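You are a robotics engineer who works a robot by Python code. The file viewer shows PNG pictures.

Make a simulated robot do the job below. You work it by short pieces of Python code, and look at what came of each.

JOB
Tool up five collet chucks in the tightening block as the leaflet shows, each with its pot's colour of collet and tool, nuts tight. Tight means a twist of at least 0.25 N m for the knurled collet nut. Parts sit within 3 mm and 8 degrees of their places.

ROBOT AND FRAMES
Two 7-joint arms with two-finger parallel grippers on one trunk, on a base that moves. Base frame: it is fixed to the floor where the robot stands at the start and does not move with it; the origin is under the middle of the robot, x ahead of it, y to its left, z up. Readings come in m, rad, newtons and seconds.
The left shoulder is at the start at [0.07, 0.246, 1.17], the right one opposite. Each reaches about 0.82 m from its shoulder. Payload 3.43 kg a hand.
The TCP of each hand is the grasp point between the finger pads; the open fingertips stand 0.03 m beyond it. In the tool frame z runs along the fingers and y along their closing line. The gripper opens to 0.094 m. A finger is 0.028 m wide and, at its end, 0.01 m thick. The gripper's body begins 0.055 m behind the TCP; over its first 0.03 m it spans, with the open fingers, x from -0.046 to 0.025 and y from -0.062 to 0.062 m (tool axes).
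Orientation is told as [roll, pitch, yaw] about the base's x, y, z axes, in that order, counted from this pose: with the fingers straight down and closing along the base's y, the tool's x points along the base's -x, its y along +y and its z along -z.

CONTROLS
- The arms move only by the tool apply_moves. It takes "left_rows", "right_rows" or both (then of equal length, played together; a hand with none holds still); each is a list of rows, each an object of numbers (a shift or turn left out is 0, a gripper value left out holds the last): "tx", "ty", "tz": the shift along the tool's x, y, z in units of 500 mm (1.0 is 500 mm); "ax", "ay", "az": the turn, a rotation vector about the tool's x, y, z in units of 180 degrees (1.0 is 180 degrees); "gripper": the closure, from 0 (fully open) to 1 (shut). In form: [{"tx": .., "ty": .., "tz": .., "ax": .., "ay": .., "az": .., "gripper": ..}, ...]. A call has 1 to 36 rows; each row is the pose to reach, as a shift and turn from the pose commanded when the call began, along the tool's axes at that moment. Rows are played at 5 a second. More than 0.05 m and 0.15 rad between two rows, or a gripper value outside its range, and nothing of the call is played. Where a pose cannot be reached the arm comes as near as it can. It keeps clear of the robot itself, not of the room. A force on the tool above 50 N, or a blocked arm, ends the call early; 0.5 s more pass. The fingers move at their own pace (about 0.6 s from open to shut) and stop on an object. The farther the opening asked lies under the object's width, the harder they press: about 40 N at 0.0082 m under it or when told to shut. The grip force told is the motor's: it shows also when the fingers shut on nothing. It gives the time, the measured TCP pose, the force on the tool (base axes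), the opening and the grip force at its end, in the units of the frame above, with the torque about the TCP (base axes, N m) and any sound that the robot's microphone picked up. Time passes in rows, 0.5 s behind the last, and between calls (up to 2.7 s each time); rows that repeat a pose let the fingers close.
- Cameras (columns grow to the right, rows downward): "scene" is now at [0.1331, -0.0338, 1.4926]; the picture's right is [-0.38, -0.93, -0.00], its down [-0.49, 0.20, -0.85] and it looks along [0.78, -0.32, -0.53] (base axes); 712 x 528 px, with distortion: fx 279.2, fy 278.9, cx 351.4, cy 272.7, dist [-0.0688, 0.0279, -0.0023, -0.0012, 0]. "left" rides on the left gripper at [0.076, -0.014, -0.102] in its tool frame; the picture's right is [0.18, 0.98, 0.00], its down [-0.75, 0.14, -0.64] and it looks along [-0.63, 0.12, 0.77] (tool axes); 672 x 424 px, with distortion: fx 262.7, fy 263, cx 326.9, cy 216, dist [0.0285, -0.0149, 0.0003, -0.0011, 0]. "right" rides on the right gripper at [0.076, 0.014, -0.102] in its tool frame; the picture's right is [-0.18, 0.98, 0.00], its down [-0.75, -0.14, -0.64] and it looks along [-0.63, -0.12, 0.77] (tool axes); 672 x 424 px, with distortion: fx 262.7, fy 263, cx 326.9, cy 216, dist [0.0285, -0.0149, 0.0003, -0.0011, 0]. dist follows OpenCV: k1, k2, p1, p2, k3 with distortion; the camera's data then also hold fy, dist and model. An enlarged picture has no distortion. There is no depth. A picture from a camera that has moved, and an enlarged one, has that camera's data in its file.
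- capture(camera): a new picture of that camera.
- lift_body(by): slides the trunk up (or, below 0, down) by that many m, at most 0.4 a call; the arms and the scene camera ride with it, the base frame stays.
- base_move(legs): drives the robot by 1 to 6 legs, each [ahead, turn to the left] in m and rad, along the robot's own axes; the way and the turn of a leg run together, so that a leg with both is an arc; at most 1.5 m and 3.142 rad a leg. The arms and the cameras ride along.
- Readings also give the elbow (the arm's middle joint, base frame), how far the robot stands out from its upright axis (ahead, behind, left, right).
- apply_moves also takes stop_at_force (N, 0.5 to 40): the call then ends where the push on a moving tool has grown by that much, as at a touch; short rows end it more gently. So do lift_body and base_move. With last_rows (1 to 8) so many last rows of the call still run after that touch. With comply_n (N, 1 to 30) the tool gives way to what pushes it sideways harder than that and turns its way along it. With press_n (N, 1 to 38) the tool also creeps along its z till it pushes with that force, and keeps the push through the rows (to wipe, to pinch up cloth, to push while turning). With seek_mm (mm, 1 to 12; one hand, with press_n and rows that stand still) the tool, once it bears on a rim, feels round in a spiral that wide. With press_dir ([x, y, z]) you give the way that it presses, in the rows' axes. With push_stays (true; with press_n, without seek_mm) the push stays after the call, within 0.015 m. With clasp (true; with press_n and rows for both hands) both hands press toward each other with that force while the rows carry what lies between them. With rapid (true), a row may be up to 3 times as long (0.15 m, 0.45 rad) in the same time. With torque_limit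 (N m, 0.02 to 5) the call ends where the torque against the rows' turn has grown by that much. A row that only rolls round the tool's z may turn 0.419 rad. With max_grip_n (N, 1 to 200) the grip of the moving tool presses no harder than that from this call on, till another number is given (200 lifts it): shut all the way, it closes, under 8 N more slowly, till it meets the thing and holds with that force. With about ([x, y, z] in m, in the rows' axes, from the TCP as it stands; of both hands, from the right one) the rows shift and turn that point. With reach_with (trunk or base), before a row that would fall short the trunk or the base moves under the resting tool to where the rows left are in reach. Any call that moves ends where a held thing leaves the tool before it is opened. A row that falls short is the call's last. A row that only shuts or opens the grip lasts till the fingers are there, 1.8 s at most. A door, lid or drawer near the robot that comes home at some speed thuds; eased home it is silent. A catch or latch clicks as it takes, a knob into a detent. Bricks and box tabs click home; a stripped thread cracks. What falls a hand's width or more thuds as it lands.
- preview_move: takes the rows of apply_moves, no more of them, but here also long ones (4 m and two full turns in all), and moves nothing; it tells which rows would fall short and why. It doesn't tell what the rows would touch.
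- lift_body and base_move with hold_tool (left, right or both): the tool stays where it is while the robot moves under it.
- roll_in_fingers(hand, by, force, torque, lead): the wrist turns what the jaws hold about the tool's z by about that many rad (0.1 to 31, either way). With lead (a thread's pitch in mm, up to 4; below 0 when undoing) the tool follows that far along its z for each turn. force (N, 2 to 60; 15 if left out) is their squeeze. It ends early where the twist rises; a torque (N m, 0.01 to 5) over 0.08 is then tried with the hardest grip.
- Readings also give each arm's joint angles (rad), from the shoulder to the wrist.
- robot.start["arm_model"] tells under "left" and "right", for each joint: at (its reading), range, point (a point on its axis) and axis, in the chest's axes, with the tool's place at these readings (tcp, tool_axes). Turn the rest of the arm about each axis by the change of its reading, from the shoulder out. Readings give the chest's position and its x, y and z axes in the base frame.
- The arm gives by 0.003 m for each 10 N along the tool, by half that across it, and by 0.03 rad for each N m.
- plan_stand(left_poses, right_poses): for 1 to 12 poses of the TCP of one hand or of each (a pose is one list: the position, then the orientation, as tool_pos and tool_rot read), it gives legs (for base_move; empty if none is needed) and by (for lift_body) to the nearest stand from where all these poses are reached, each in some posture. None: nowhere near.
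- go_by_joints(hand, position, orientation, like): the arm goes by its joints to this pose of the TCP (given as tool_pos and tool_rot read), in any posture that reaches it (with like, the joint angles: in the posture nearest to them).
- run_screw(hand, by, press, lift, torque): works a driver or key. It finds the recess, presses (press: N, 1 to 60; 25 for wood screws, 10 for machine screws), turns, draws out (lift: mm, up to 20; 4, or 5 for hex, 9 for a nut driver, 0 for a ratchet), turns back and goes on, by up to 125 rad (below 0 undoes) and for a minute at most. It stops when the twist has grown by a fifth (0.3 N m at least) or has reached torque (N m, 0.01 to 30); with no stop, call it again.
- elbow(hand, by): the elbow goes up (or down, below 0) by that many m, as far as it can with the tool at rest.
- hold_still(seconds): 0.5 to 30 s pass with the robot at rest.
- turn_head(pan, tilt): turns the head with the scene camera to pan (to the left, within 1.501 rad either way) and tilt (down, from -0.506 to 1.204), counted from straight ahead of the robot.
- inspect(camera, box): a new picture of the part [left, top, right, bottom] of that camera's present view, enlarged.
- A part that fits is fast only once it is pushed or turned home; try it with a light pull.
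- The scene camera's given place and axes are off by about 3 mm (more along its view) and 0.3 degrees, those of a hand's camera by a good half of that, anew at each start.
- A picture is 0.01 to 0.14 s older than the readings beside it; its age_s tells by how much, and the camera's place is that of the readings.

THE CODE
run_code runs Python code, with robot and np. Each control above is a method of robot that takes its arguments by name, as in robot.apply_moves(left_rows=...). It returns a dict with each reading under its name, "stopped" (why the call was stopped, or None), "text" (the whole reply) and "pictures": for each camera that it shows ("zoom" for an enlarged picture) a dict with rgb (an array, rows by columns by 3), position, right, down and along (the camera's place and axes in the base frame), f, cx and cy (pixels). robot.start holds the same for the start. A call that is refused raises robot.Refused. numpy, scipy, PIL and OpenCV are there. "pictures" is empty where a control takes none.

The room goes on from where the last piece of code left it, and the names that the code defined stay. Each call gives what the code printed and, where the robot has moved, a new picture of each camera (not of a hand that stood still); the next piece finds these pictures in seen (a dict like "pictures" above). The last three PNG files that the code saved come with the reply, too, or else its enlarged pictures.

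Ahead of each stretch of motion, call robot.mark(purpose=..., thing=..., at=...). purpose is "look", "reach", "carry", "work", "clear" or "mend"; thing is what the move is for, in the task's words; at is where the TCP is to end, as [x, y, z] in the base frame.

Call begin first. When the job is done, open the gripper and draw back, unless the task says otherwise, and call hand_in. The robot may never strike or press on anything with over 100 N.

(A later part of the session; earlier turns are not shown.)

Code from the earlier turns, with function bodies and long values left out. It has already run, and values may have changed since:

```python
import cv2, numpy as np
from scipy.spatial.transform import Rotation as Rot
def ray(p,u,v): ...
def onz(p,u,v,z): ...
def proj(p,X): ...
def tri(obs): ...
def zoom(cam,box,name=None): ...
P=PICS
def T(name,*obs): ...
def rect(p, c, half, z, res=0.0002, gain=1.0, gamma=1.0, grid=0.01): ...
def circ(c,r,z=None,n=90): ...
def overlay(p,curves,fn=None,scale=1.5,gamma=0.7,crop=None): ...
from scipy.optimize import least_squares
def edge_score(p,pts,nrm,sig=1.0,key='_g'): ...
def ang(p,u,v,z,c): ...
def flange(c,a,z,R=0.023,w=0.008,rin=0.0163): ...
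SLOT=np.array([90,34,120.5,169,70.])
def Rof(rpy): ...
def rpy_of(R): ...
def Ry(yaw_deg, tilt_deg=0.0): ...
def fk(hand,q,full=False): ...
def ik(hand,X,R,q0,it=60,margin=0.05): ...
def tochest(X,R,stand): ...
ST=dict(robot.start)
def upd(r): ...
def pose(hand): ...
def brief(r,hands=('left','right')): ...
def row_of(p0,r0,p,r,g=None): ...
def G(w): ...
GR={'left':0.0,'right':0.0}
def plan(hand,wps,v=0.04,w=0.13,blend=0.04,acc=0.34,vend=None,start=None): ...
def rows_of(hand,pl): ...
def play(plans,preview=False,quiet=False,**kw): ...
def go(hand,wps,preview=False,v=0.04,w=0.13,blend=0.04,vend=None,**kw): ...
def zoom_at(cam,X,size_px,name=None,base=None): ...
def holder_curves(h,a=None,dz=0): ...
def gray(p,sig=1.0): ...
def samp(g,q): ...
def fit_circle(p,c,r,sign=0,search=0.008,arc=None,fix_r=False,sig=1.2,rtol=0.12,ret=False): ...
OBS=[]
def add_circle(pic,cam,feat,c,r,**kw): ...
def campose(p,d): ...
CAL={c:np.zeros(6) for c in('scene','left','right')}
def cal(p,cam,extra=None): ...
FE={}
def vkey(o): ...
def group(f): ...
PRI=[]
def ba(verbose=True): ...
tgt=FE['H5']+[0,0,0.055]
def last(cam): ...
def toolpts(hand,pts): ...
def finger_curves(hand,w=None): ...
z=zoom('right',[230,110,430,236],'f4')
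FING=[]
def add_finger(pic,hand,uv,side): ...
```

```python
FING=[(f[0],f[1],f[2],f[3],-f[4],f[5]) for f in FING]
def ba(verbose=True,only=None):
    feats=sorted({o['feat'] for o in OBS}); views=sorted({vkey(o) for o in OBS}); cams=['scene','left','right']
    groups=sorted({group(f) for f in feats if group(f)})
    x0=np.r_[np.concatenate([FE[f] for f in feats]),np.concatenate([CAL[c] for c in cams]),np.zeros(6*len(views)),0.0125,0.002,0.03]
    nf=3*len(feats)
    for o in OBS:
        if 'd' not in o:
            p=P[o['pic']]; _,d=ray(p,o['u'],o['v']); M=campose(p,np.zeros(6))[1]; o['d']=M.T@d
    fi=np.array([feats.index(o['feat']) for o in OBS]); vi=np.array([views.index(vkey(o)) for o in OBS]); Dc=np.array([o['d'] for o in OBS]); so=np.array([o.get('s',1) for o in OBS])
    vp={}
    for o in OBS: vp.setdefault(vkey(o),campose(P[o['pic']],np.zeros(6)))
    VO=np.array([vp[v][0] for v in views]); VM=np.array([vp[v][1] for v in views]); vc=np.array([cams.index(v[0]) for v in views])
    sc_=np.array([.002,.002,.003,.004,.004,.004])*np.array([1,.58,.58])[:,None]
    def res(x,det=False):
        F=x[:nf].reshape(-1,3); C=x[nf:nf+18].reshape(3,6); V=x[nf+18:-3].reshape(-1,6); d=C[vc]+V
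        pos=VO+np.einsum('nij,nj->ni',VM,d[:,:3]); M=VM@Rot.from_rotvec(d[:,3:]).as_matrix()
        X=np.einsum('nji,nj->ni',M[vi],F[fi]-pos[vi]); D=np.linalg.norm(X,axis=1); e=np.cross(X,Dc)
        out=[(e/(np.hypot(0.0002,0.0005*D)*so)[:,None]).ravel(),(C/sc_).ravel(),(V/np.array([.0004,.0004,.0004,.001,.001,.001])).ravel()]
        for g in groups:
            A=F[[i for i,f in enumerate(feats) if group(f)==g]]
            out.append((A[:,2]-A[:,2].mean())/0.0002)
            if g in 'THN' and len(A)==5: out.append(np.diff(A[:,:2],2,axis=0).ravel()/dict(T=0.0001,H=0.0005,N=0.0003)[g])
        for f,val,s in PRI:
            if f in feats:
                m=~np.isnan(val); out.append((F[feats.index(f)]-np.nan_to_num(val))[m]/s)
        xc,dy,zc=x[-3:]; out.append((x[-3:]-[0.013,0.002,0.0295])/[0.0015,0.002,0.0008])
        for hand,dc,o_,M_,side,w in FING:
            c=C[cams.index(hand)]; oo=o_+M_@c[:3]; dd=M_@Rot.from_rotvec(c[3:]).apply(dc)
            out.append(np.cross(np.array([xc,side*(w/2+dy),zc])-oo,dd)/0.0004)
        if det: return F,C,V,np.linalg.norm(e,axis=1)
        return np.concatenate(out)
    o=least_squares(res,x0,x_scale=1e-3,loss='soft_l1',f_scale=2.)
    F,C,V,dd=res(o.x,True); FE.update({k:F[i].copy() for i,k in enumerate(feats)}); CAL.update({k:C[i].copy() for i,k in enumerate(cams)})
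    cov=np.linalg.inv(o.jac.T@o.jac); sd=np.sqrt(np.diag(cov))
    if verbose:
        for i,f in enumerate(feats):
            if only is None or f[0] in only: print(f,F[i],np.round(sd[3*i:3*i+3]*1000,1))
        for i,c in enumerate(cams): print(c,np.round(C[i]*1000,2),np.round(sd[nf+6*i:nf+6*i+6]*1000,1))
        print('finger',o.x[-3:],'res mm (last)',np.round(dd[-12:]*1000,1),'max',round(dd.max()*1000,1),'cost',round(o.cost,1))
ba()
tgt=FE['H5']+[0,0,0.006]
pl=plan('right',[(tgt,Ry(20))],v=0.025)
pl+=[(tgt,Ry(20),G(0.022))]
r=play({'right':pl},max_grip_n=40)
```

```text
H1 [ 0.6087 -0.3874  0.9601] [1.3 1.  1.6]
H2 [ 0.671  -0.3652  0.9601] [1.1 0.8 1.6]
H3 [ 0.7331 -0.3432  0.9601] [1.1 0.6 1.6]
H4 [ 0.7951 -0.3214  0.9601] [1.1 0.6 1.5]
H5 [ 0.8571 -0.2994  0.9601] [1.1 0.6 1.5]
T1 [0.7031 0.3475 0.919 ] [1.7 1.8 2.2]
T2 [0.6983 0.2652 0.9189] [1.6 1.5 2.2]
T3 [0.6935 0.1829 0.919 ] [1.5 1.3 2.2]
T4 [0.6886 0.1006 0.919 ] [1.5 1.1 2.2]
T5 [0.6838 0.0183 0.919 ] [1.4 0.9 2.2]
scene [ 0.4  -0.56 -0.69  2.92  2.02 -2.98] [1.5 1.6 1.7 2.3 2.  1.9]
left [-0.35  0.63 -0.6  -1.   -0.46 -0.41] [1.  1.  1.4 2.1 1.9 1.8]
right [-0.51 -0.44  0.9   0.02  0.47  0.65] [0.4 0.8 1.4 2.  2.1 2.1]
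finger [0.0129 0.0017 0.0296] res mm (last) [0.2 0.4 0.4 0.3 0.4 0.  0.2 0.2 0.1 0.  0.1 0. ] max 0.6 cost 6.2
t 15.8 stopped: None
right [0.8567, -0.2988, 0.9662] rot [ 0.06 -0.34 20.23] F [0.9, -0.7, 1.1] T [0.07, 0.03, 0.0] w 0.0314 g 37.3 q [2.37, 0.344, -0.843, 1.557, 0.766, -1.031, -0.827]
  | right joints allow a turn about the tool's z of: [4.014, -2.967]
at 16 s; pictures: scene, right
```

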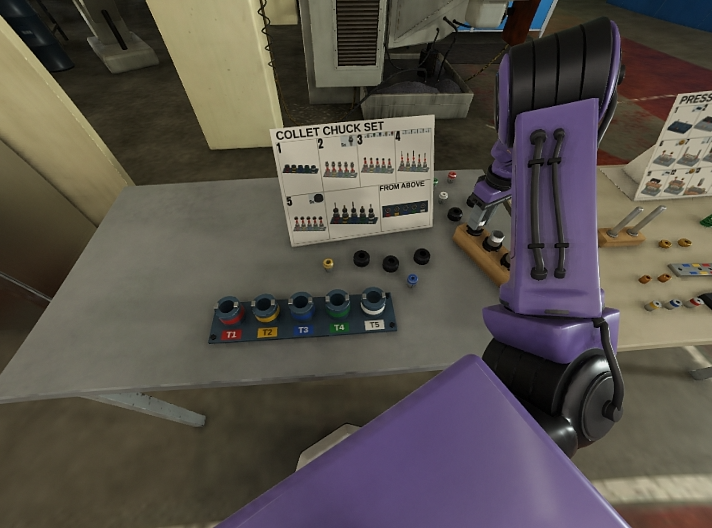

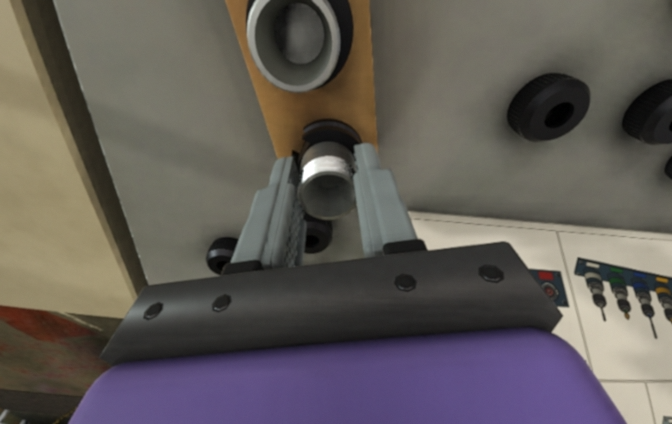

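```python
P['r5']=last('right')
z=zoom_at('right',FE['H5'],150,'h5r5',P['r5'])
overlay(cal(z,'right'),holder_curves(FE['H5'],SLOT[4]),'a.png')
add_circle('h5r5','right','H5',FE['H5'],0.013,sign=1,search=0.002); OBS.pop()
p,R=pose('right'); HELD=R.T@(FE['H5']-p); print(HELD)
KEY=np.degrees(np.arctan2(*(FE['T1']-FE['T5'])[[1,0]])); print(KEY)
yaw=20.2+KEY-SLOT[4]
tgt=np.r_[FE['T1'][:2],1.04]
wps=[(p+[0,0,0.085],Ry(20)),(tgt+[0,0,0.015],Ry(yaw)),(tgt,Ry(yaw))]
go('right',wps,preview=True,blend=0.03)
robot.mark(purpose='carry',thing='collet chuck',at=list(np.r_[FE['T1'][:2],0.972]))
r=go('right',wps,blend=0.03)
P['r6']=last('right')
z=zoom_at('right',FE['T1'],150,'t1r6',P['r6'])
overlay(cal(z,'right'),[circ(FE['T1'],0.0163),circ(FE['T1'],0.028)],'b.png')
```

```text
h5r5 H5 [ 0.8576 -0.2983  0.9601] 13.2 0.93
[-0.0001 -0.0007  0.0061]
86.63943180615927
22 rows; every row is in reach
t 20.9 stopped: None
right [0.7058, 0.3489, 1.042] rot [-0.11  0.11 36.5 ] F [-0.7, 0.5, -4.7] T [0.0, 0.0, -0.04] w 0.0314 g 37.6 q [2.379, -0.236, 0.621, 1.297, 0.066, -1.312, 0.887]
  | right joints allow a turn about the tool's z of: [0.175, -5.061]
at 21 s; pictures: scene, right, a.png, b.png
```

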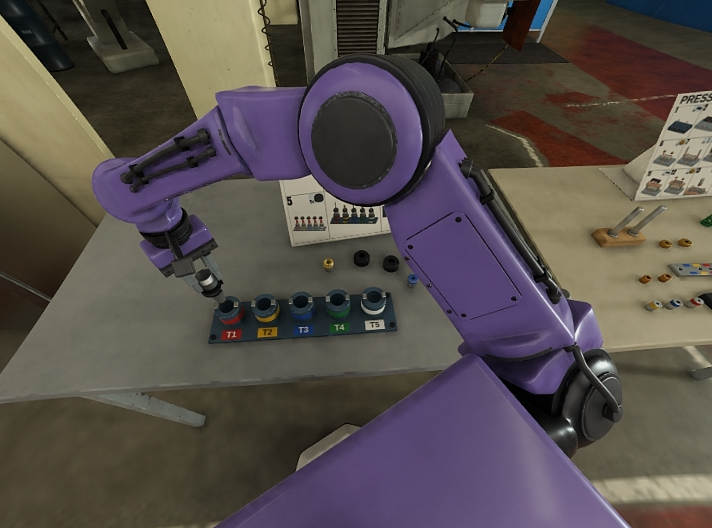

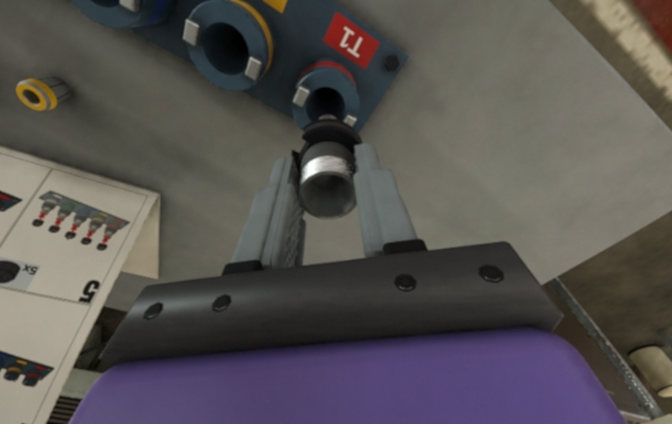

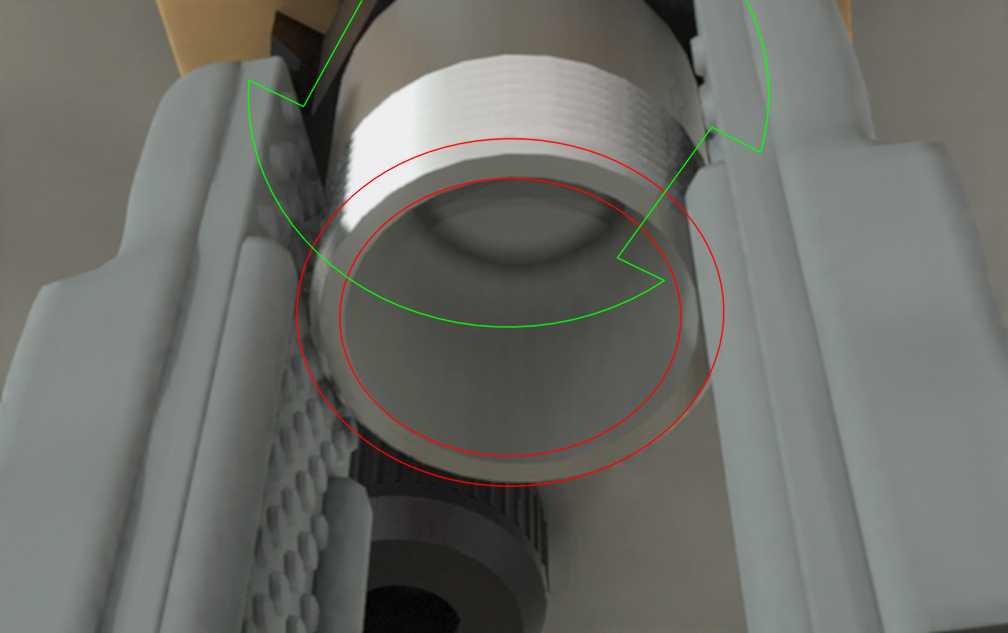

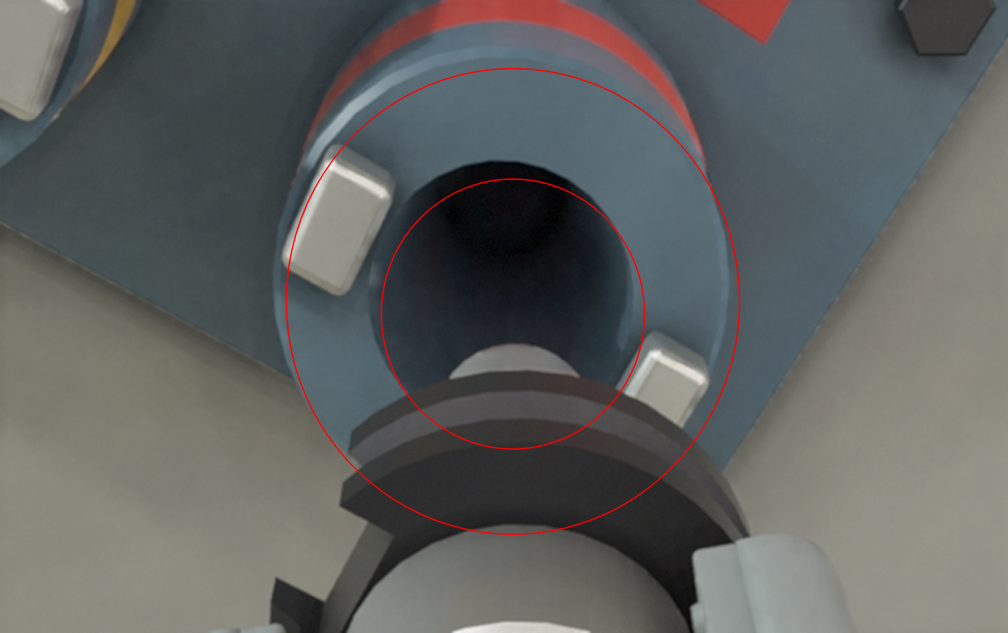

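```python
def add_cal(pic,cam,feat,r,**kw):
    p=cal(P[pic],cam); cc,rr,s=fit_circle(p,FE[feat],r,**kw); u,v=proj(p,cc)[0]
    OBS.append(dict(pic=pic,cam=cam,feat=feat,u=u,v=v))
    print(pic,feat,cc,'d',np.round((cc-FE[feat])[:2]*1000,1),'r',round(rr*1000,2),round(s,2)); return cc,rr
cc,rr=add_cal('t1r6','right','T1',0.0163,sign=1,search=0.004,arc=(36+180-125,36+180+125))
z=zoom_at('right',FE['T2'],150,'t2r6',P['r6'])
c2,r2=add_cal('t2r6','right','T2',0.0163,sign=1,search=0.004)
overlay(cal(z,'right'),[circ(c2,r2)],'a.png',scale=1)
overlay(cal(P['t1r6'],'right'),[circ(cc,rr)],'b.png',scale=1)
ba()
```

```text
t1r6 T1 [0.7019 0.3449 0.919 ] d [-1.2 -2.6] r 16.14 1.37
t2r6 T2 [0.6972 0.2631 0.9189] d [-1.2 -2.1] r 16.25 1.62
H1 [ 0.6091 -0.3873  0.961 ] [1.2 0.9 1.3]
H2 [ 0.6712 -0.3652  0.961 ] [1.1 0.7 1.3]
H3 [ 0.7332 -0.3432  0.961 ] [1.  0.6 1.3]
H4 [ 0.795  -0.3214  0.961 ] [1.  0.6 1.3]
H5 [ 0.8569 -0.2994  0.961 ] [1.1 0.6 1.3]
T1 [0.7019 0.3452 0.9199] [1.  0.8 1.5]
T2 [0.6972 0.2633 0.9199] [1.  0.7 1.5]
T3 [0.6926 0.1814 0.9199] [1.  0.7 1.5]
T4 [0.688  0.0995 0.9199] [1.1 0.7 1.5]
T5 [0.6833 0.0176 0.9199] [1.1 0.8 1.5]
scene [ 0.5  -0.27  0.71  3.58  3.02 -4.53] [1.4 1.6 1.2 2.2 1.8 1.4]
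left [-1.04  0.4  -0.16 -0.64 -0.97 -1.9 ] [0.9 0.9 1.3 2.  1.8 1.4]
right [-0.46 -0.08  0.41 -0.09  0.75  0.31] [0.4 0.8 1.3 2.  2.  1.9]
finger [0.0127 0.0018 0.0295] res mm (last) [0.4 0.3 0.4 0.1 0.2 0.1 0.1 0.  0.1 0.  0.1 0.1] max 0.6 cost 7.7
at 21 s; pictures: a.png, b.png
```

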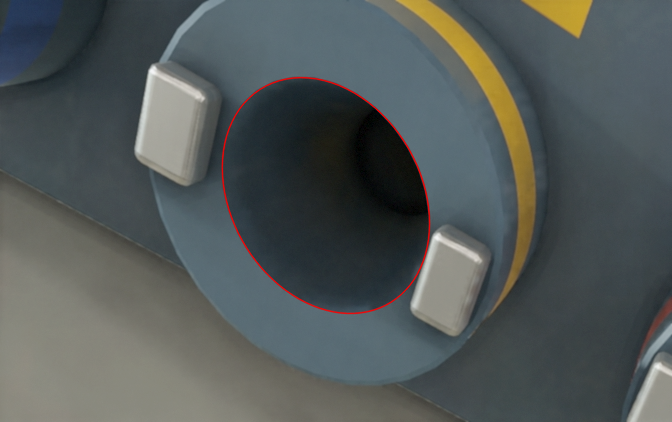

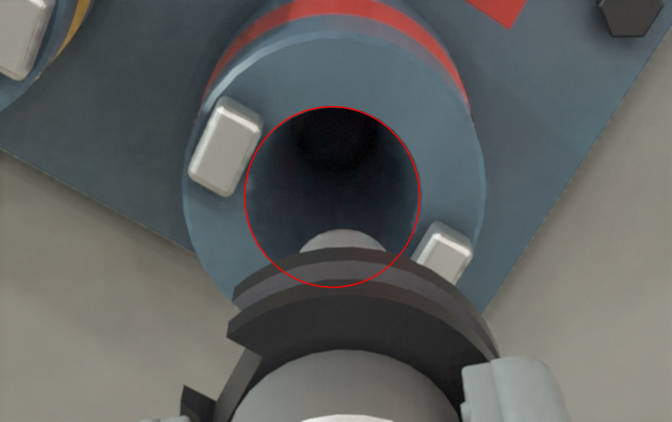

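```python
t=FE['T1']; yaw=36.7
r=go('right',[(np.r_[t[:2],1.02],Ry(yaw)),(np.r_[t[:2],0.966],Ry(yaw))],v=0.02,blend=0.01,stop_at_force=12)
z=zoom_at('scene',t+[0,0,0.02],70,'s7')
z=zoom_at('right',t,150,'r7')
```

```text
t 24.8 stopped: stopped in row 7 (right hand): the force on the tool changed by as much as was asked; the commanded pose now lies on the row's line, as far along as the tool got
right [0.7015, 0.3447, 0.9725] rot [ 0.06  0.29 36.5 ] F [-2.0, -2.1, -3.9] T [-0.05, 0.12, -0.02] w 0.0314 g 37.7 q [2.265, -0.243, 0.606, 1.353, -0.072, -1.138, 0.878]
  | right joints allow a turn about the tool's z of: [0.349, -4.712]
  | stopped in row 7 (right hand): the force on the tool changed by as much as was asked; the commanded pose now lies on the row's line, as far along as the tool got
at 25 s; pictures: scene, right, 060_zoom.png, 062_zoom.png
```

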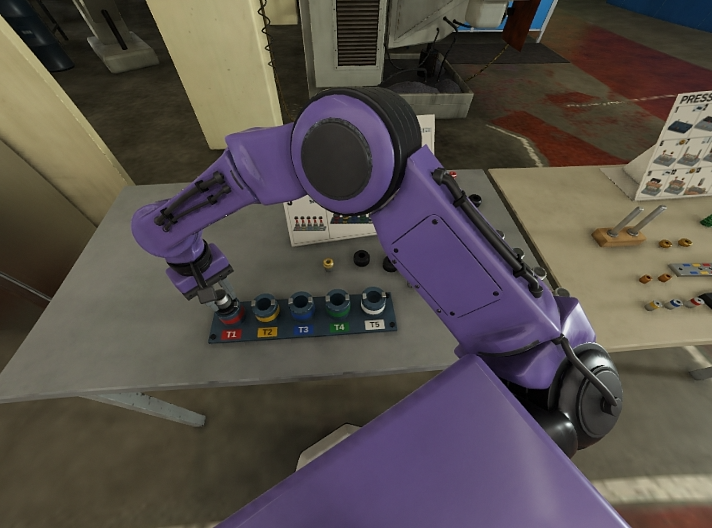

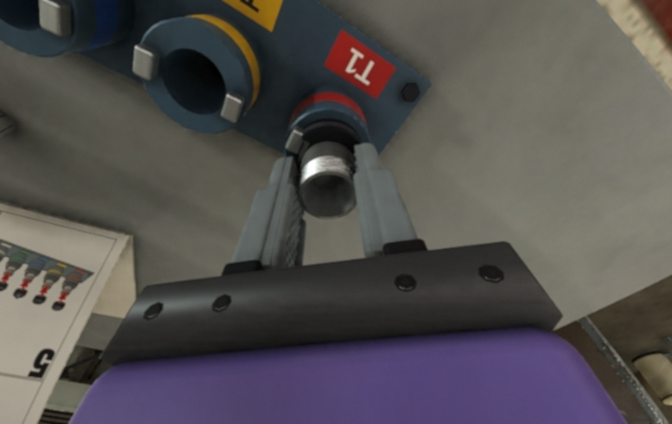

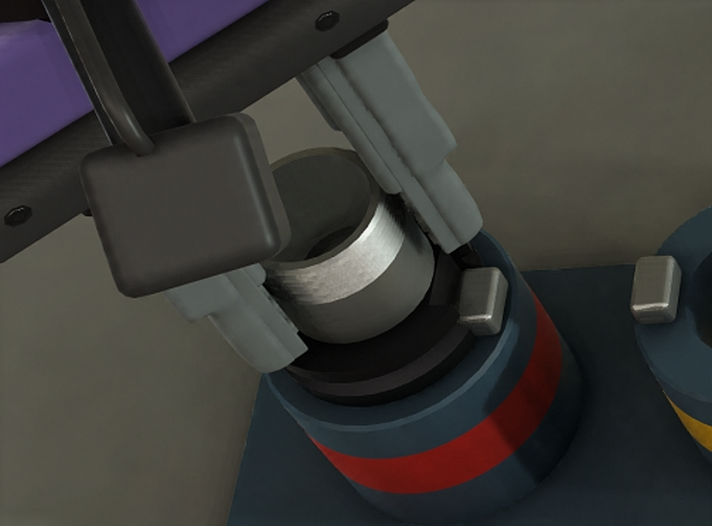

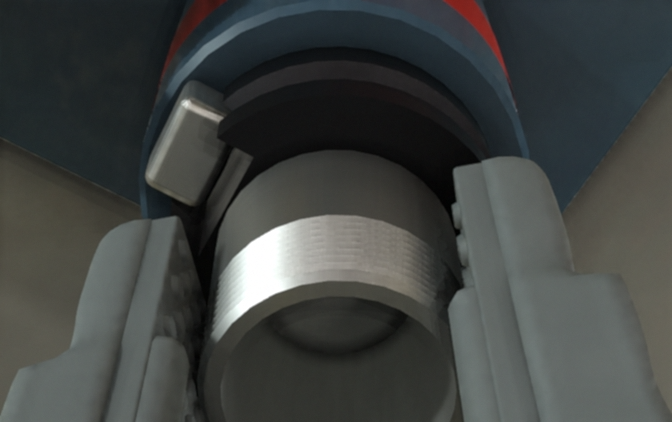

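```python
def release_to(hand,w,wps,up=0.055,**kw):
    p,R=pose(hand); g=G(w)
    GR[hand]=g
    return [(p,R,g)]+plan(hand,[(p+[0,0,up],R,g)]+wps,**kw)
def look_holder(i,tag):
    P[tag]=last('right'); f='H%d'%(i+1)
    z=zoom_at('right',FE[f]-[0,0,0.015],150,tag+'z',P[tag])
    cc,rr=add_cal(tag+'z','right',f,0.0131,sign=1,search=0.002)
    overlay(cal(z,'right'),holder_curves(cc,SLOT[i]),'a.png')
    return cc
robot.mark(purpose='reach',thing='collet chuck',at=list(FE['H4']+[0,0,0.005]))
pl=release_to('right',0.056,[(np.r_[FE['H4'][:2],1.035],Ry(-25)),(np.r_[FE['H4'][:2],1.012],Ry(-25))],up=0.06,blend=0.03)
play({'right':pl},preview=True)
r=play({'right':pl})
cc=look_holder(3,'r8')
z=zoom_at('scene',FE['T1']+[0,0,0.02],70,'s8')
overlay(cal(z,'scene'),holder_curves(FE['T1']+[0,0,0.047],KEY),'b.png')
```

```text
23 rows; every row is in reach
t 30.2 stopped: None
right [0.8005, -0.3206, 1.0094] rot [  0.52   0.11 -24.81] F [0.0, 0.1, -0.6] T [0.0, -0.01, -0.02] w 0.0564 g 0.0 q [2.716, 0.391, -0.895, 1.74, 0.415, -0.991, 0.054]
  | right joints allow a turn about the tool's z of: [3.316, -3.316]
r8z H4 [ 0.7947 -0.3223  0.961 ] d [-0.3 -0.9] r 13.16 1.51
at 30 s; pictures: scene, right, a.png, b.png
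```

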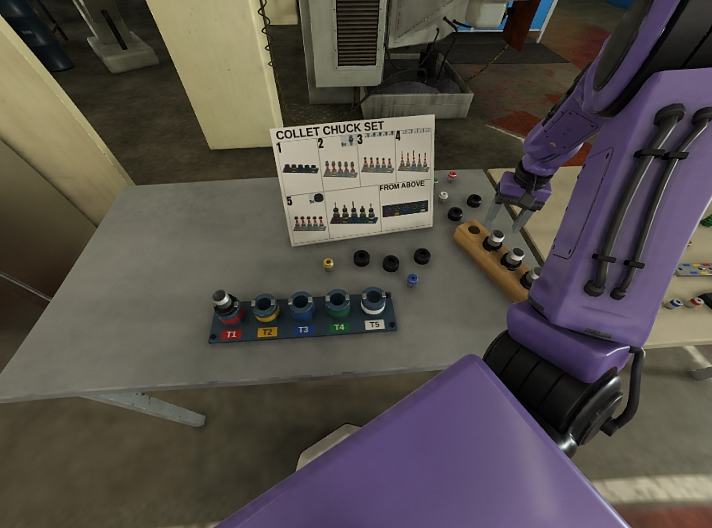

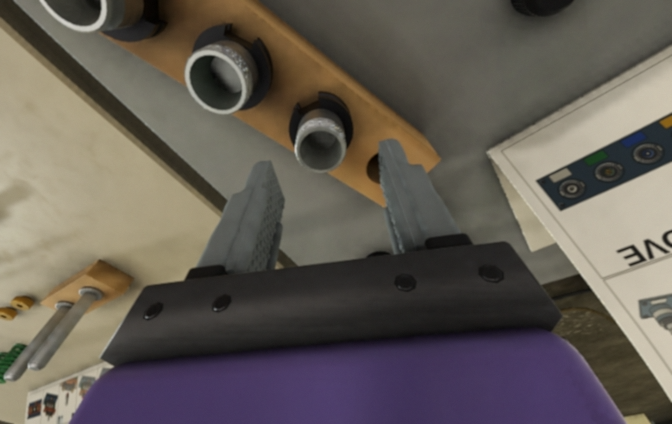

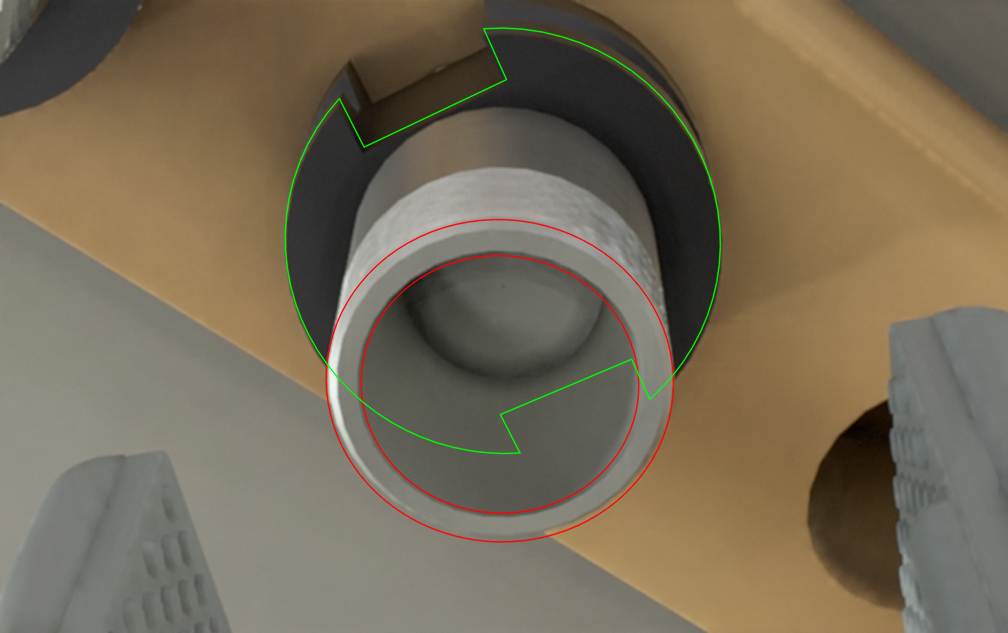

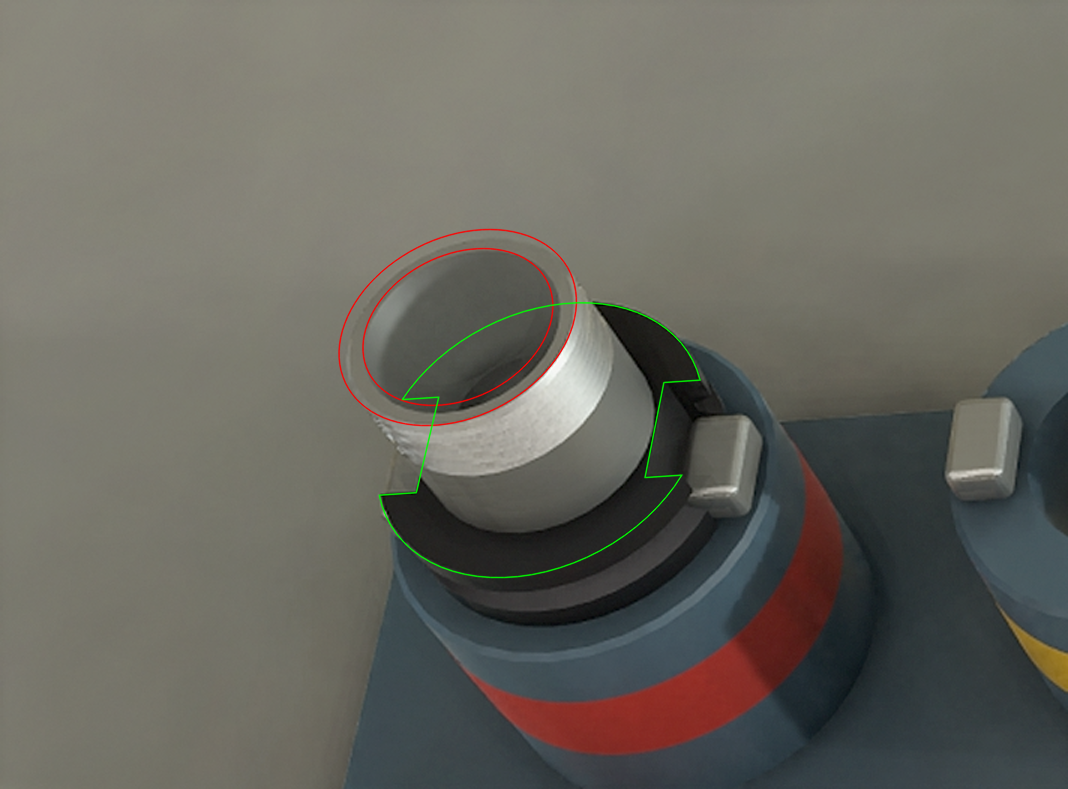

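```python
RC={'left':None,'right':None}
def pose_c(hand):
    p,R=pose(hand)
    if RC[hand] is None or Rot.from_matrix(RC[hand].T@R).magnitude()>0.03: RC[hand]=R
    return p,RC[hand]
def rows_of(hand,pl):
    p0,r0=pose_c(hand); return [row_of(p0,r0,*x) for x in pl]
_play=play
def play(plans,preview=False,quiet=False,**kw):
    N=max(len(p) for p in plans.values())
    plans={h:p+[p[-1]]*(N-len(p)) for h,p in plans.items()}
    if preview: return _play(plans,preview=True)
    i=0
    while i<N:
        n=N-i if N-i<=36 else min(36,(N-i+1)//2 if N-i<=72 else 36)
        r=upd(robot.apply_moves(**{h+'_rows':rows_of(h,p[i:i+n]) for h,p in plans.items()},**kw))
        for h,p in plans.items():
            e=p[i+n-1]
            if e[2] is not None: GR[h]=e[2]
            Rm=pose(h)[1]; d=Rot.from_matrix(e[1].T@Rm).as_rotvec()
            RC[h]=e[1]@Rot.from_rotvec(0.3*d).as_matrix() if np.linalg.norm(d)<0.02 else Rm
        i+=n
        if r['stopped']: break
    if not quiet: brief(r,tuple(plans))
    return r
def yaw_of(hand): return float(np.degrees(ST[hand+'_tool_rot'][2]))
def grip_holder(c,yaw):
    tgt=np.r_[c[:2],0.966]; p,_=pose('right')
    pl=plan('right',[(np.r_[c[:2],max(p[2]-0.02,0.985)],Ry(yaw)),(tgt,Ry(yaw))],v=0.025,blend=0.015)
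    pl+=[(tgt,Ry(yaw),G(0.022))]
    return play({'right':pl},max_grip_n=40)
def carry_holder(i,k,dyaw,via=None):
    p,R=pose('right'); y0=yaw_of('right'); yaw=y0+dyaw; t=FE['T%d'%(k+1)]
    tgt=np.r_[t[:2],1.04]
    wps=[(p+[0,0,0.095],Ry(y0)),(tgt+[0,0,0.02],Ry(yaw)),(tgt,Ry(yaw))]
    pv=go('right',wps,preview=True,blend=0.03)
    assert 'every row is in reach' in pv['text']
    robot.mark(purpose='carry',thing='collet chuck',at=list(np.r_[t[:2],0.972]))
    r=go('right',wps,blend=0.03)
    return yaw
def look_pot(k,tag,also=()):
    P[tag]=last('right'); f='T%d'%(k+1); y=yaw_of('right')
    z=zoom_at('right',FE[f],150,tag+'z',P[tag])
    cc,rr=add_cal(tag+'z','right',f,0.0163,sign=1,search=0.002,arc=(y+180-115,y+180+115))
    overlay(cal(z,'right'),[circ(cc,rr)],'a.png',scale=1)
    for j in also:
        f='T%d'%(j+1); zoom_at('right',FE[f],150,tag+f,P[tag]); add_cal(tag+f,'right',f,0.0163,sign=1,search=0.002)
z=zoom_at('right',FE['H3'],150,'r8h3',P['r8']); c3,_=add_cal('r8h3','right','H3',0.0131,sign=1,search=0.002)
overlay(cal(z,'right'),holder_curves(c3,SLOT[2]),'b.png',scale=1)
r=grip_holder(cc,-25)
assert 0.029<r['right_width']<0.034
yaw=carry_holder(3,1,KEY+180-SLOT[3])
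look_pot(1,'r9')
```

```text
r8h3 H3 [ 0.7327 -0.3444  0.961 ] d [-0.5 -1.2] r 13.18 2.35
t 32.0 stopped: None
right [0.7932, -0.3215, 0.9662] rot [ -0.11  -0.06 -24.64] F [0.0, 2.1, 1.1] T [-0.01, 0.03, 0.01] w 0.0293 g 31.3 q [2.655, 0.452, -0.871, 1.768, 0.386, -0.857, -0.002]
  | right joints allow a turn about the tool's z of: [3.316, -3.491]
21 rows; every row is in reach
t 37.2 stopped: None
right [0.6973, 0.2649, 1.0372] rot [-0.11  0.34 72.94] F [0.2, 0.1, -4.7] T [-0.03, 0.01, 0.0] w 0.0294 g 36.0 q [2.639, -0.188, 0.473, 1.693, 0.195, -1.084, -0.012]
  | right joints allow a turn about the tool's z of: [0.524, -4.538]
r9z T2 [0.6966 0.2621 0.9199] d [-0.7 -1.2] r 16.2 1.78
at 37 s; pictures: scene, right, b.png, a.png
```

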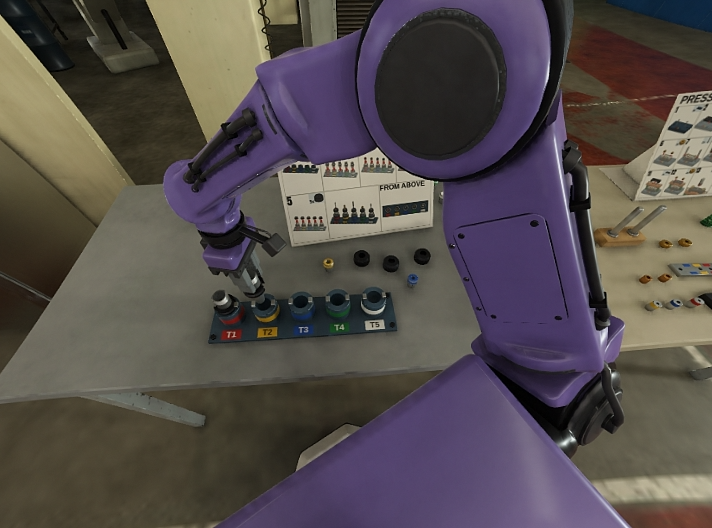

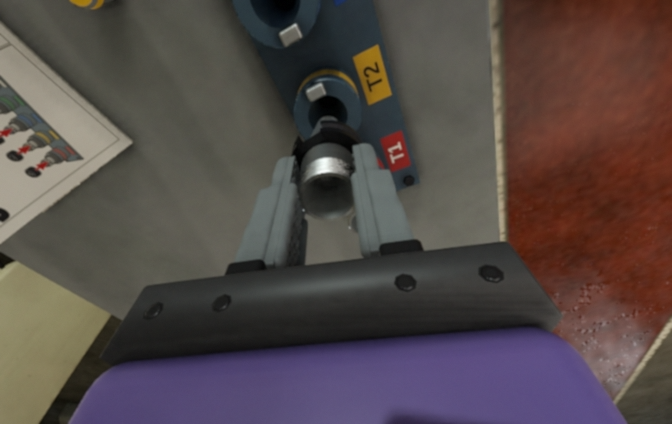

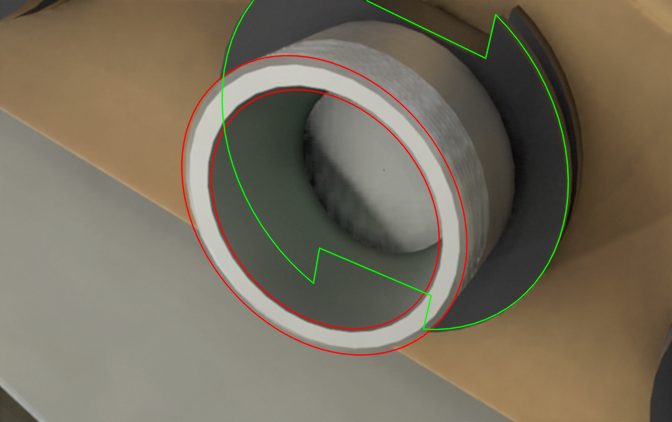

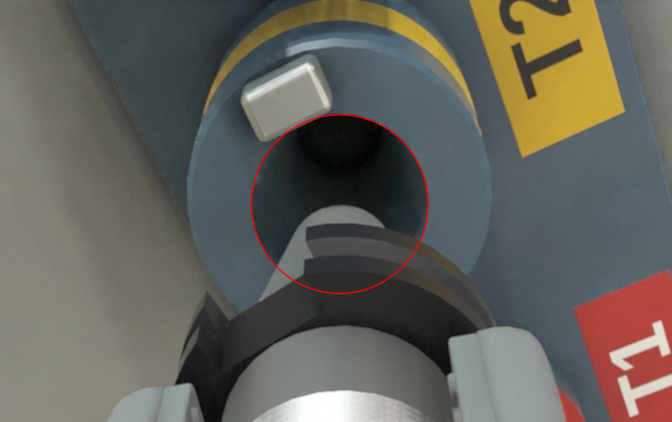

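```python
ba(only='T')
def held_holder(tag,a):
    p,R=pose('right'); c=p+R@np.array([0,0,0.0052])
    z=zoom_at('right',c-[0,0,0.02],150,tag+'h',P[tag]); zc=cal(z,'right')
    cc,rr,s=fit_circle(zc,c,0.0131,sign=1,search=0.002)
    print('held offset (tool)',R.T@(cc-p),rr,s)
    overlay(zc,holder_curves(cc,a)+[(flange(cc,np.radians(a),cc[2]-0.045),(0,255,255))],'b.png')
    return cc-p
d=held_holder('r9',KEY)
```

```text
T1 [0.7015 0.3445 0.9196] [0.6 0.6 1.3]
T2 [0.6969 0.2626 0.9195] [0.6 0.5 1.3]
T3 [0.6923 0.1806 0.9196] [0.6 0.5 1.3]
T4 [0.6878 0.0987 0.9196] [0.6 0.5 1.3]
T5 [0.6832 0.0167 0.9196] [0.7 0.6 1.3]
scene [ 1.03 -0.2   0.47  3.45  3.41 -5.36] [1.4 1.5 1.  2.2 1.8 1.3]
left [-1.38  0.18 -0.41 -0.25 -1.57 -2.49] [0.9 0.9 1.1 1.9 1.8 1.4]
right [-0.48 -0.21  0.03  0.13  0.36  0.07] [0.4 0.7 1.1 2.  2.  1.8]
finger [0.013  0.0019 0.0295] res mm (last) [0.1 0.2 0.1 0.1 0.  0.1 0.1 0.1 0.1 0.  0.1 0.1] max 0.7 cost 10.3
held offset (tool) [0.0037 0.001  0.0052] 0.012267291973430452 0.9321119958358217
at 37 s; pictures: b.png
```

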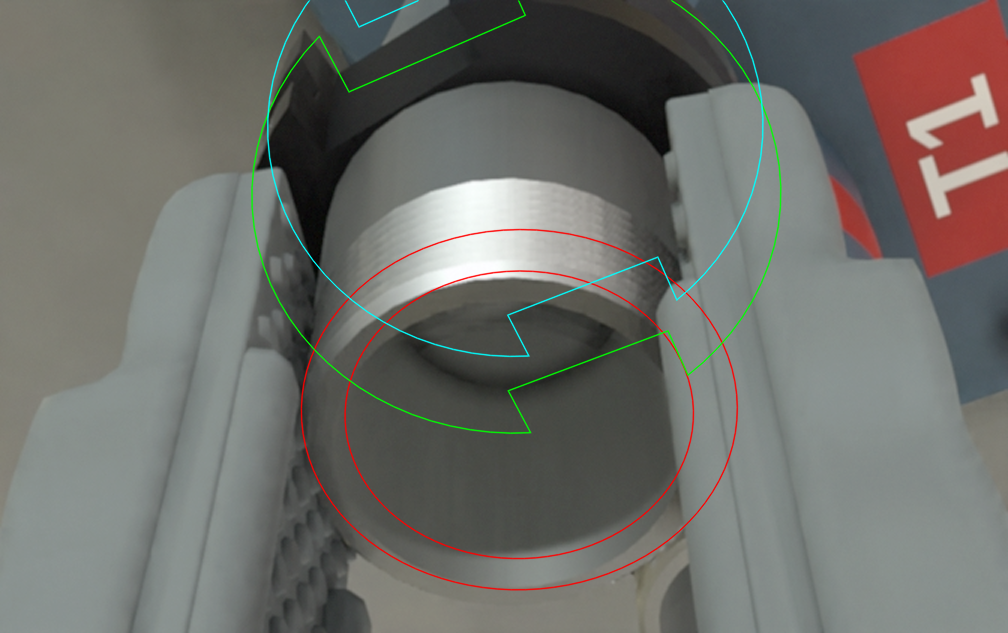

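```python
def held_flange(tag,a,dx=0,dy=0,fn='b.png'):
    p,R=pose('right'); c=p+R@np.array([dx,dy,0.0052])
    if tag+'f' not in P: zoom_at('right',c-[0,0,0.035],112,tag+'f',P[tag])
    zc=cal(P[tag+'f'],'right')
    overlay(zc,[circ(c,0.0131),circ(c,0.016,c[2]-0.0315),(flange(c,np.radians(a),c[2]-0.0315),(0,255,0))],fn,gamma=0.45)
held_flange('r9',KEY,fn='a.png')
held_flange('r9',KEY+8,fn='b.png')
z=zoom_at('scene',pose('right')[0]-[0,0,0.05],80,'s9')
```

```text
at 37 s; pictures: a.png, b.png
```

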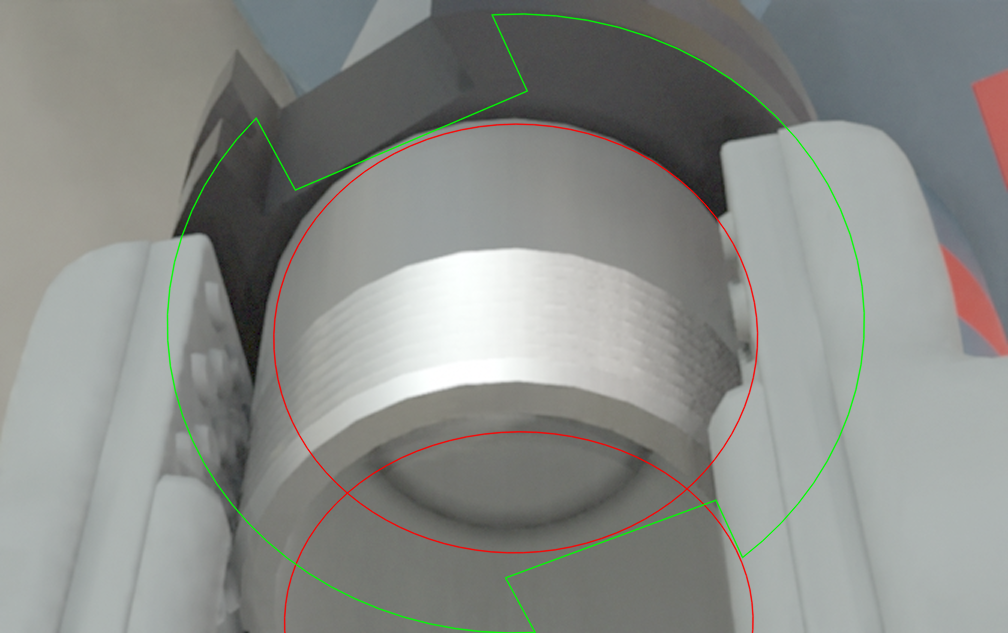

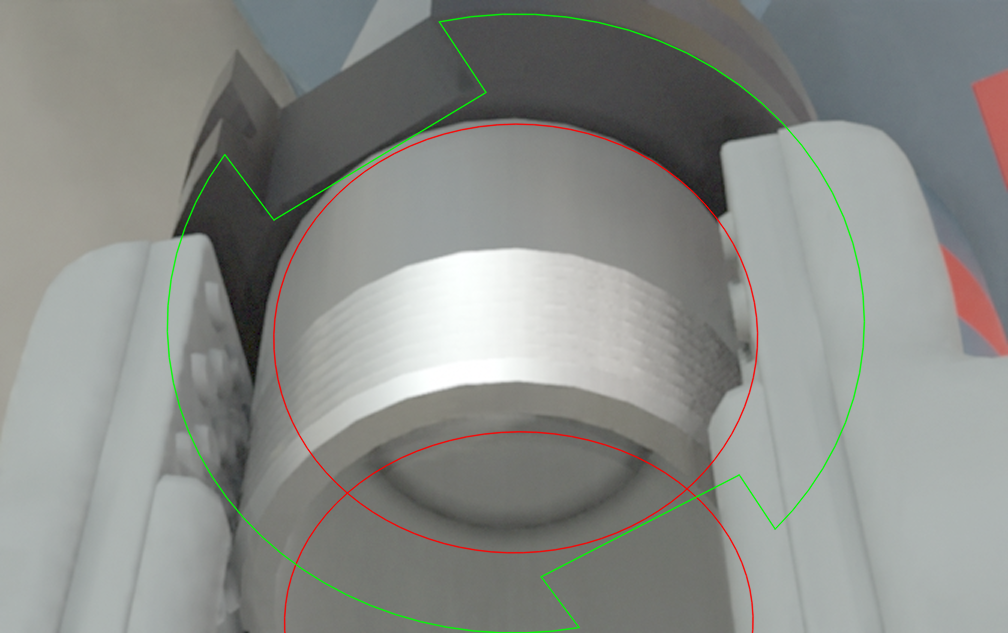

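```python
def seat_holder(k,yaw):
    t=FE['T%d'%(k+1)]
    r=go('right',[(np.r_[t[:2],1.015],Ry(yaw)),(np.r_[t[:2],0.966],Ry(yaw))],v=0.02,blend=0.01,stop_at_force=12)
    return r
r=seat_holder(1,yaw_of('right')-8)
z=zoom_at('scene',FE['T2']+[0,0,0.02],70,'s10')
```

```text
t 41.0 stopped: stopped in row 7 (right hand): the force on the tool changed by as much as was asked; the commanded pose now lies on the row's line, as far along as the tool got
right [0.6974, 0.2602, 0.9725] rot [ 0.17 -0.06 64.92] F [-1.7, 1.2, -2.1] T [0.06, 0.06, -0.02] w 0.0294 g 36.1 q [2.517, -0.22, 0.443, 1.726, 0.108, -0.892, 0.086]
  | right joints allow a turn about the tool's z of: [0.175, -4.538]
  | stopped in row 7 (right hand): the force on the tool changed by as much as was asked; the commanded pose now lies on the row's line, as far along as the tool got
at 41 s; pictures: scene, right, 084_zoom.png
```

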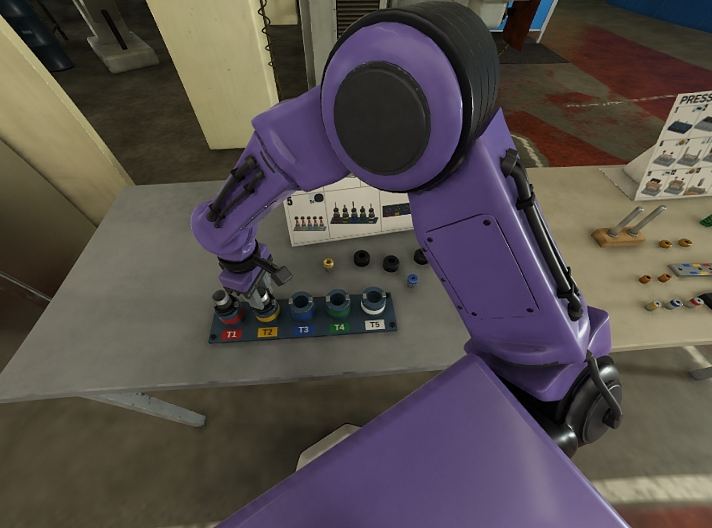

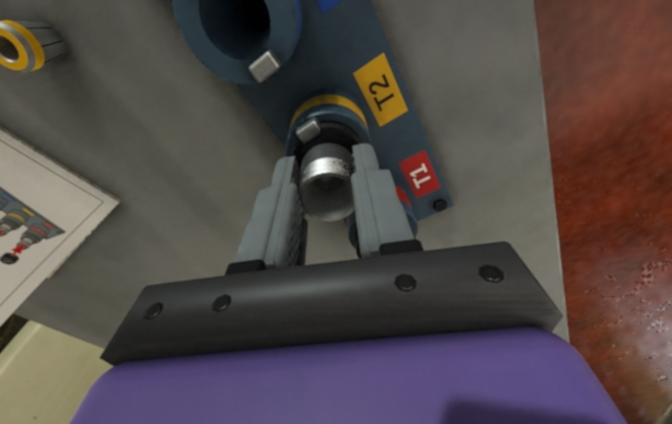

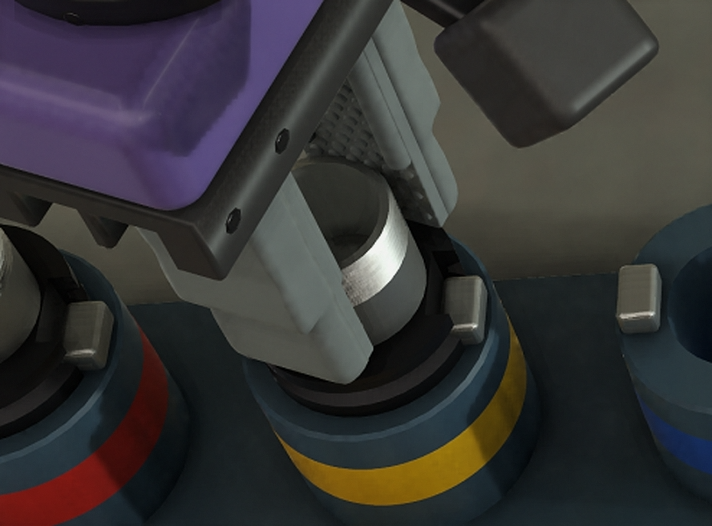

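```python
def to_holder(i,yaw):
    h=FE['H%d'%(i+1)]
    pl=release_to('right',0.056,[(np.r_[h[:2],1.035],Ry(yaw)),(np.r_[h[:2],1.012],Ry(yaw))],up=0.06,blend=0.03)
    pv=play({'right':pl},preview=True); assert 'every row is in reach' in pv['text']
    robot.mark(purpose='reach',thing='collet chuck',at=list(h+[0,0,0.005]))
    return play({'right':pl})
r=to_holder(2,45)
cc=look_holder(2,'r11')
z=zoom_at('right',FE['H2'],150,'r11h2',P['r11']); c2,_=add_cal('r11h2','right','H2',0.0131,sign=1,search=0.002)
overlay(cal(z,'right'),holder_curves(c2,SLOT[1]),'b.png',scale=1)
go('right',[(pose('right')[0]+[0,0,0.04],Ry(45)),(np.r_[FE['T3'][:2],1.05],Ry(11)),(np.r_[FE['T3'][:2],0.97],Ry(0))],preview=True)
```

```text
21 rows; every row is in reach
t 46.0 stopped: None
right [0.7305, -0.3431, 1.0144] rot [-0.23  0.17 44.98] F [0.0, -0.9, 0.6] T [0.02, -0.01, -0.01] w 0.0564 g 0.0 q [2.108, 2.152, 1.374, 1.939, -0.801, -2.463, 0.365]
  | right joints allow a turn about the tool's z of: [2.967, -3.665]
r11z H3 [ 0.732  -0.3454  0.9617] d [-0.6 -1.7] r 13.19 1.19
r11h2 H2 [ 0.6699 -0.3676  0.9617] d [-0.8 -1.8] r 13.21 1.46
19 rows; every row is in reach
at 46 s; pictures: scene, right, a.png, b.png
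```

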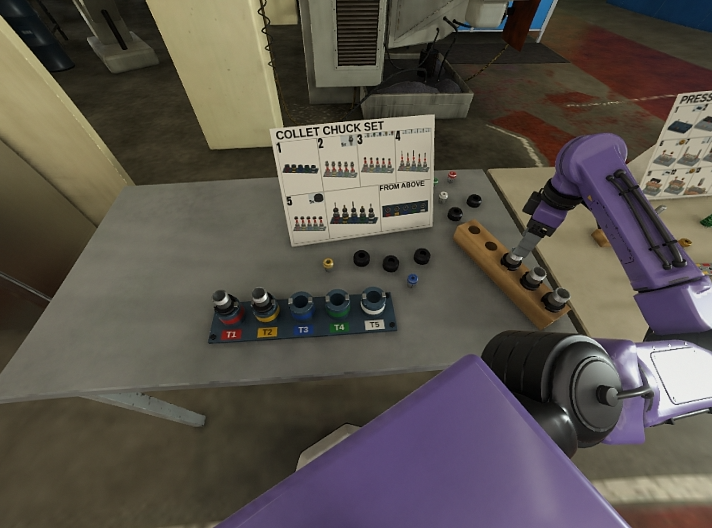

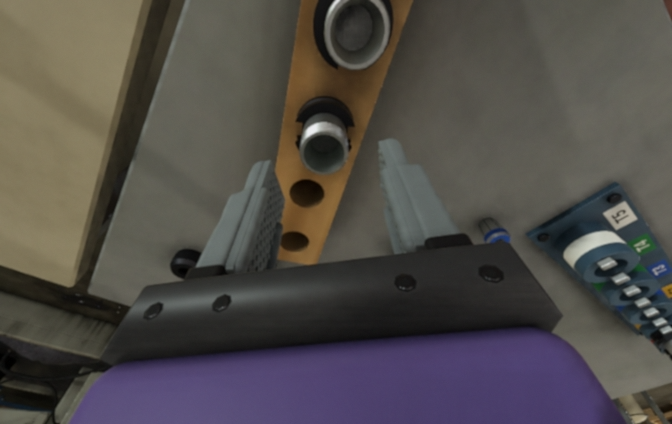

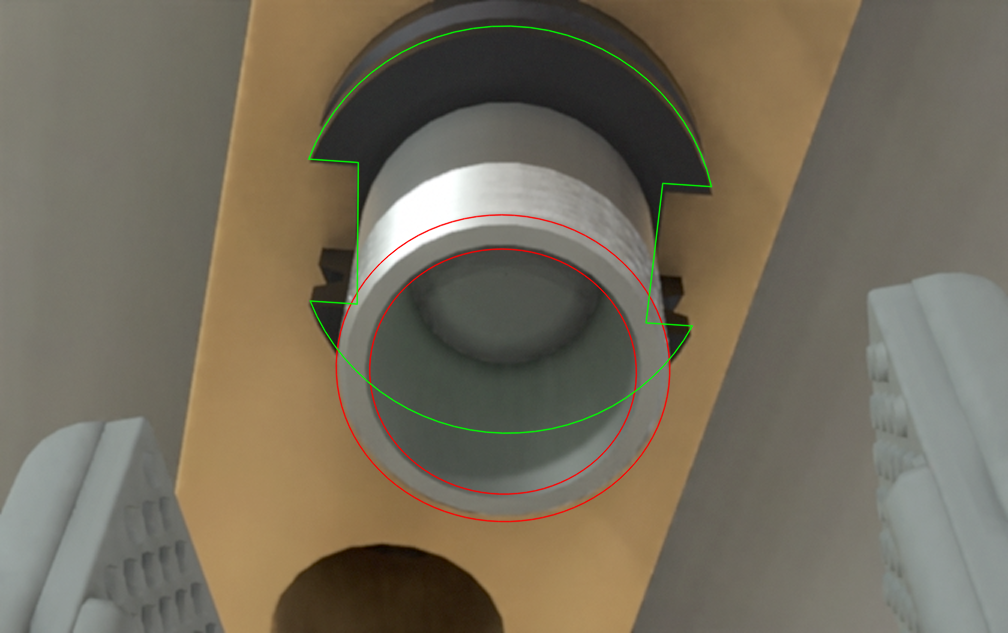

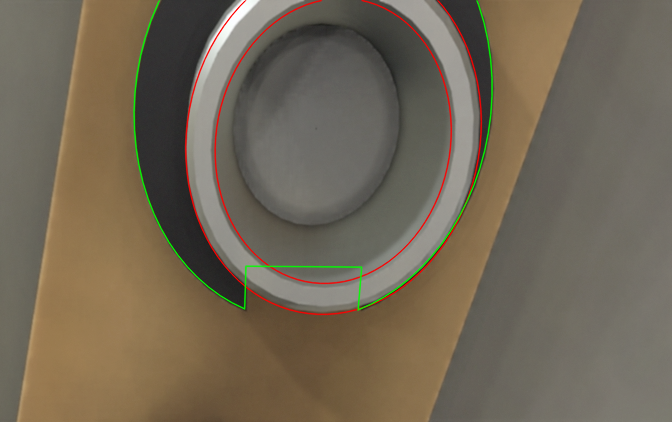

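```python
print(ST['right_elbow'])
r=grip_holder(cc,45)
def held_angle(tag,a0,fn='a.png'):
    P[tag]=last('right'); p,R=pose('right'); c=p+R@np.array([0,0,0.0052])
    z=zoom_at('right',c-[0,0,0.04],112,tag+'f',P[tag]); zc=cal(z,'right')
    overlay(zc,[circ(c,0.016,c[2]-0.0315),(flange(c,np.radians(a0),c[2]-0.0315),(0,255,0)),(flange(c,np.radians(a0),c[2]-0.045),(0,255,255))],fn,gamma=0.45)
held_angle('r12',SLOT[2])
z=zoom_at('scene',FE['H3']-[0,0,0.03],70,'s12')
overlay(cal(z,'scene'),[(flange(FE['H3'],np.radians(SLOT[2]),0.930),(0,255,0)),(flange(FE['H3'],np.radians(SLOT[2]),0.9165),(0,255,255))],'b.png',gamma=0.5)
```

```text
[0.4122, -0.3755, 1.0957]
t 47.9 stopped: None
right [0.7333, -0.346, 0.9668] rot [-0.23  0.06 44.98] F [-1.7, 1.7, 0.5] T [0.04, 0.05, 0.01] w 0.0304 g 31.6 q [2.239, 2.217, 1.187, 1.925, -1.0, -2.365, 0.246]
  | right joints allow a turn about the tool's z of: [2.967, -3.491]
at 48 s; pictures: scene, right, a.png, b.png
```

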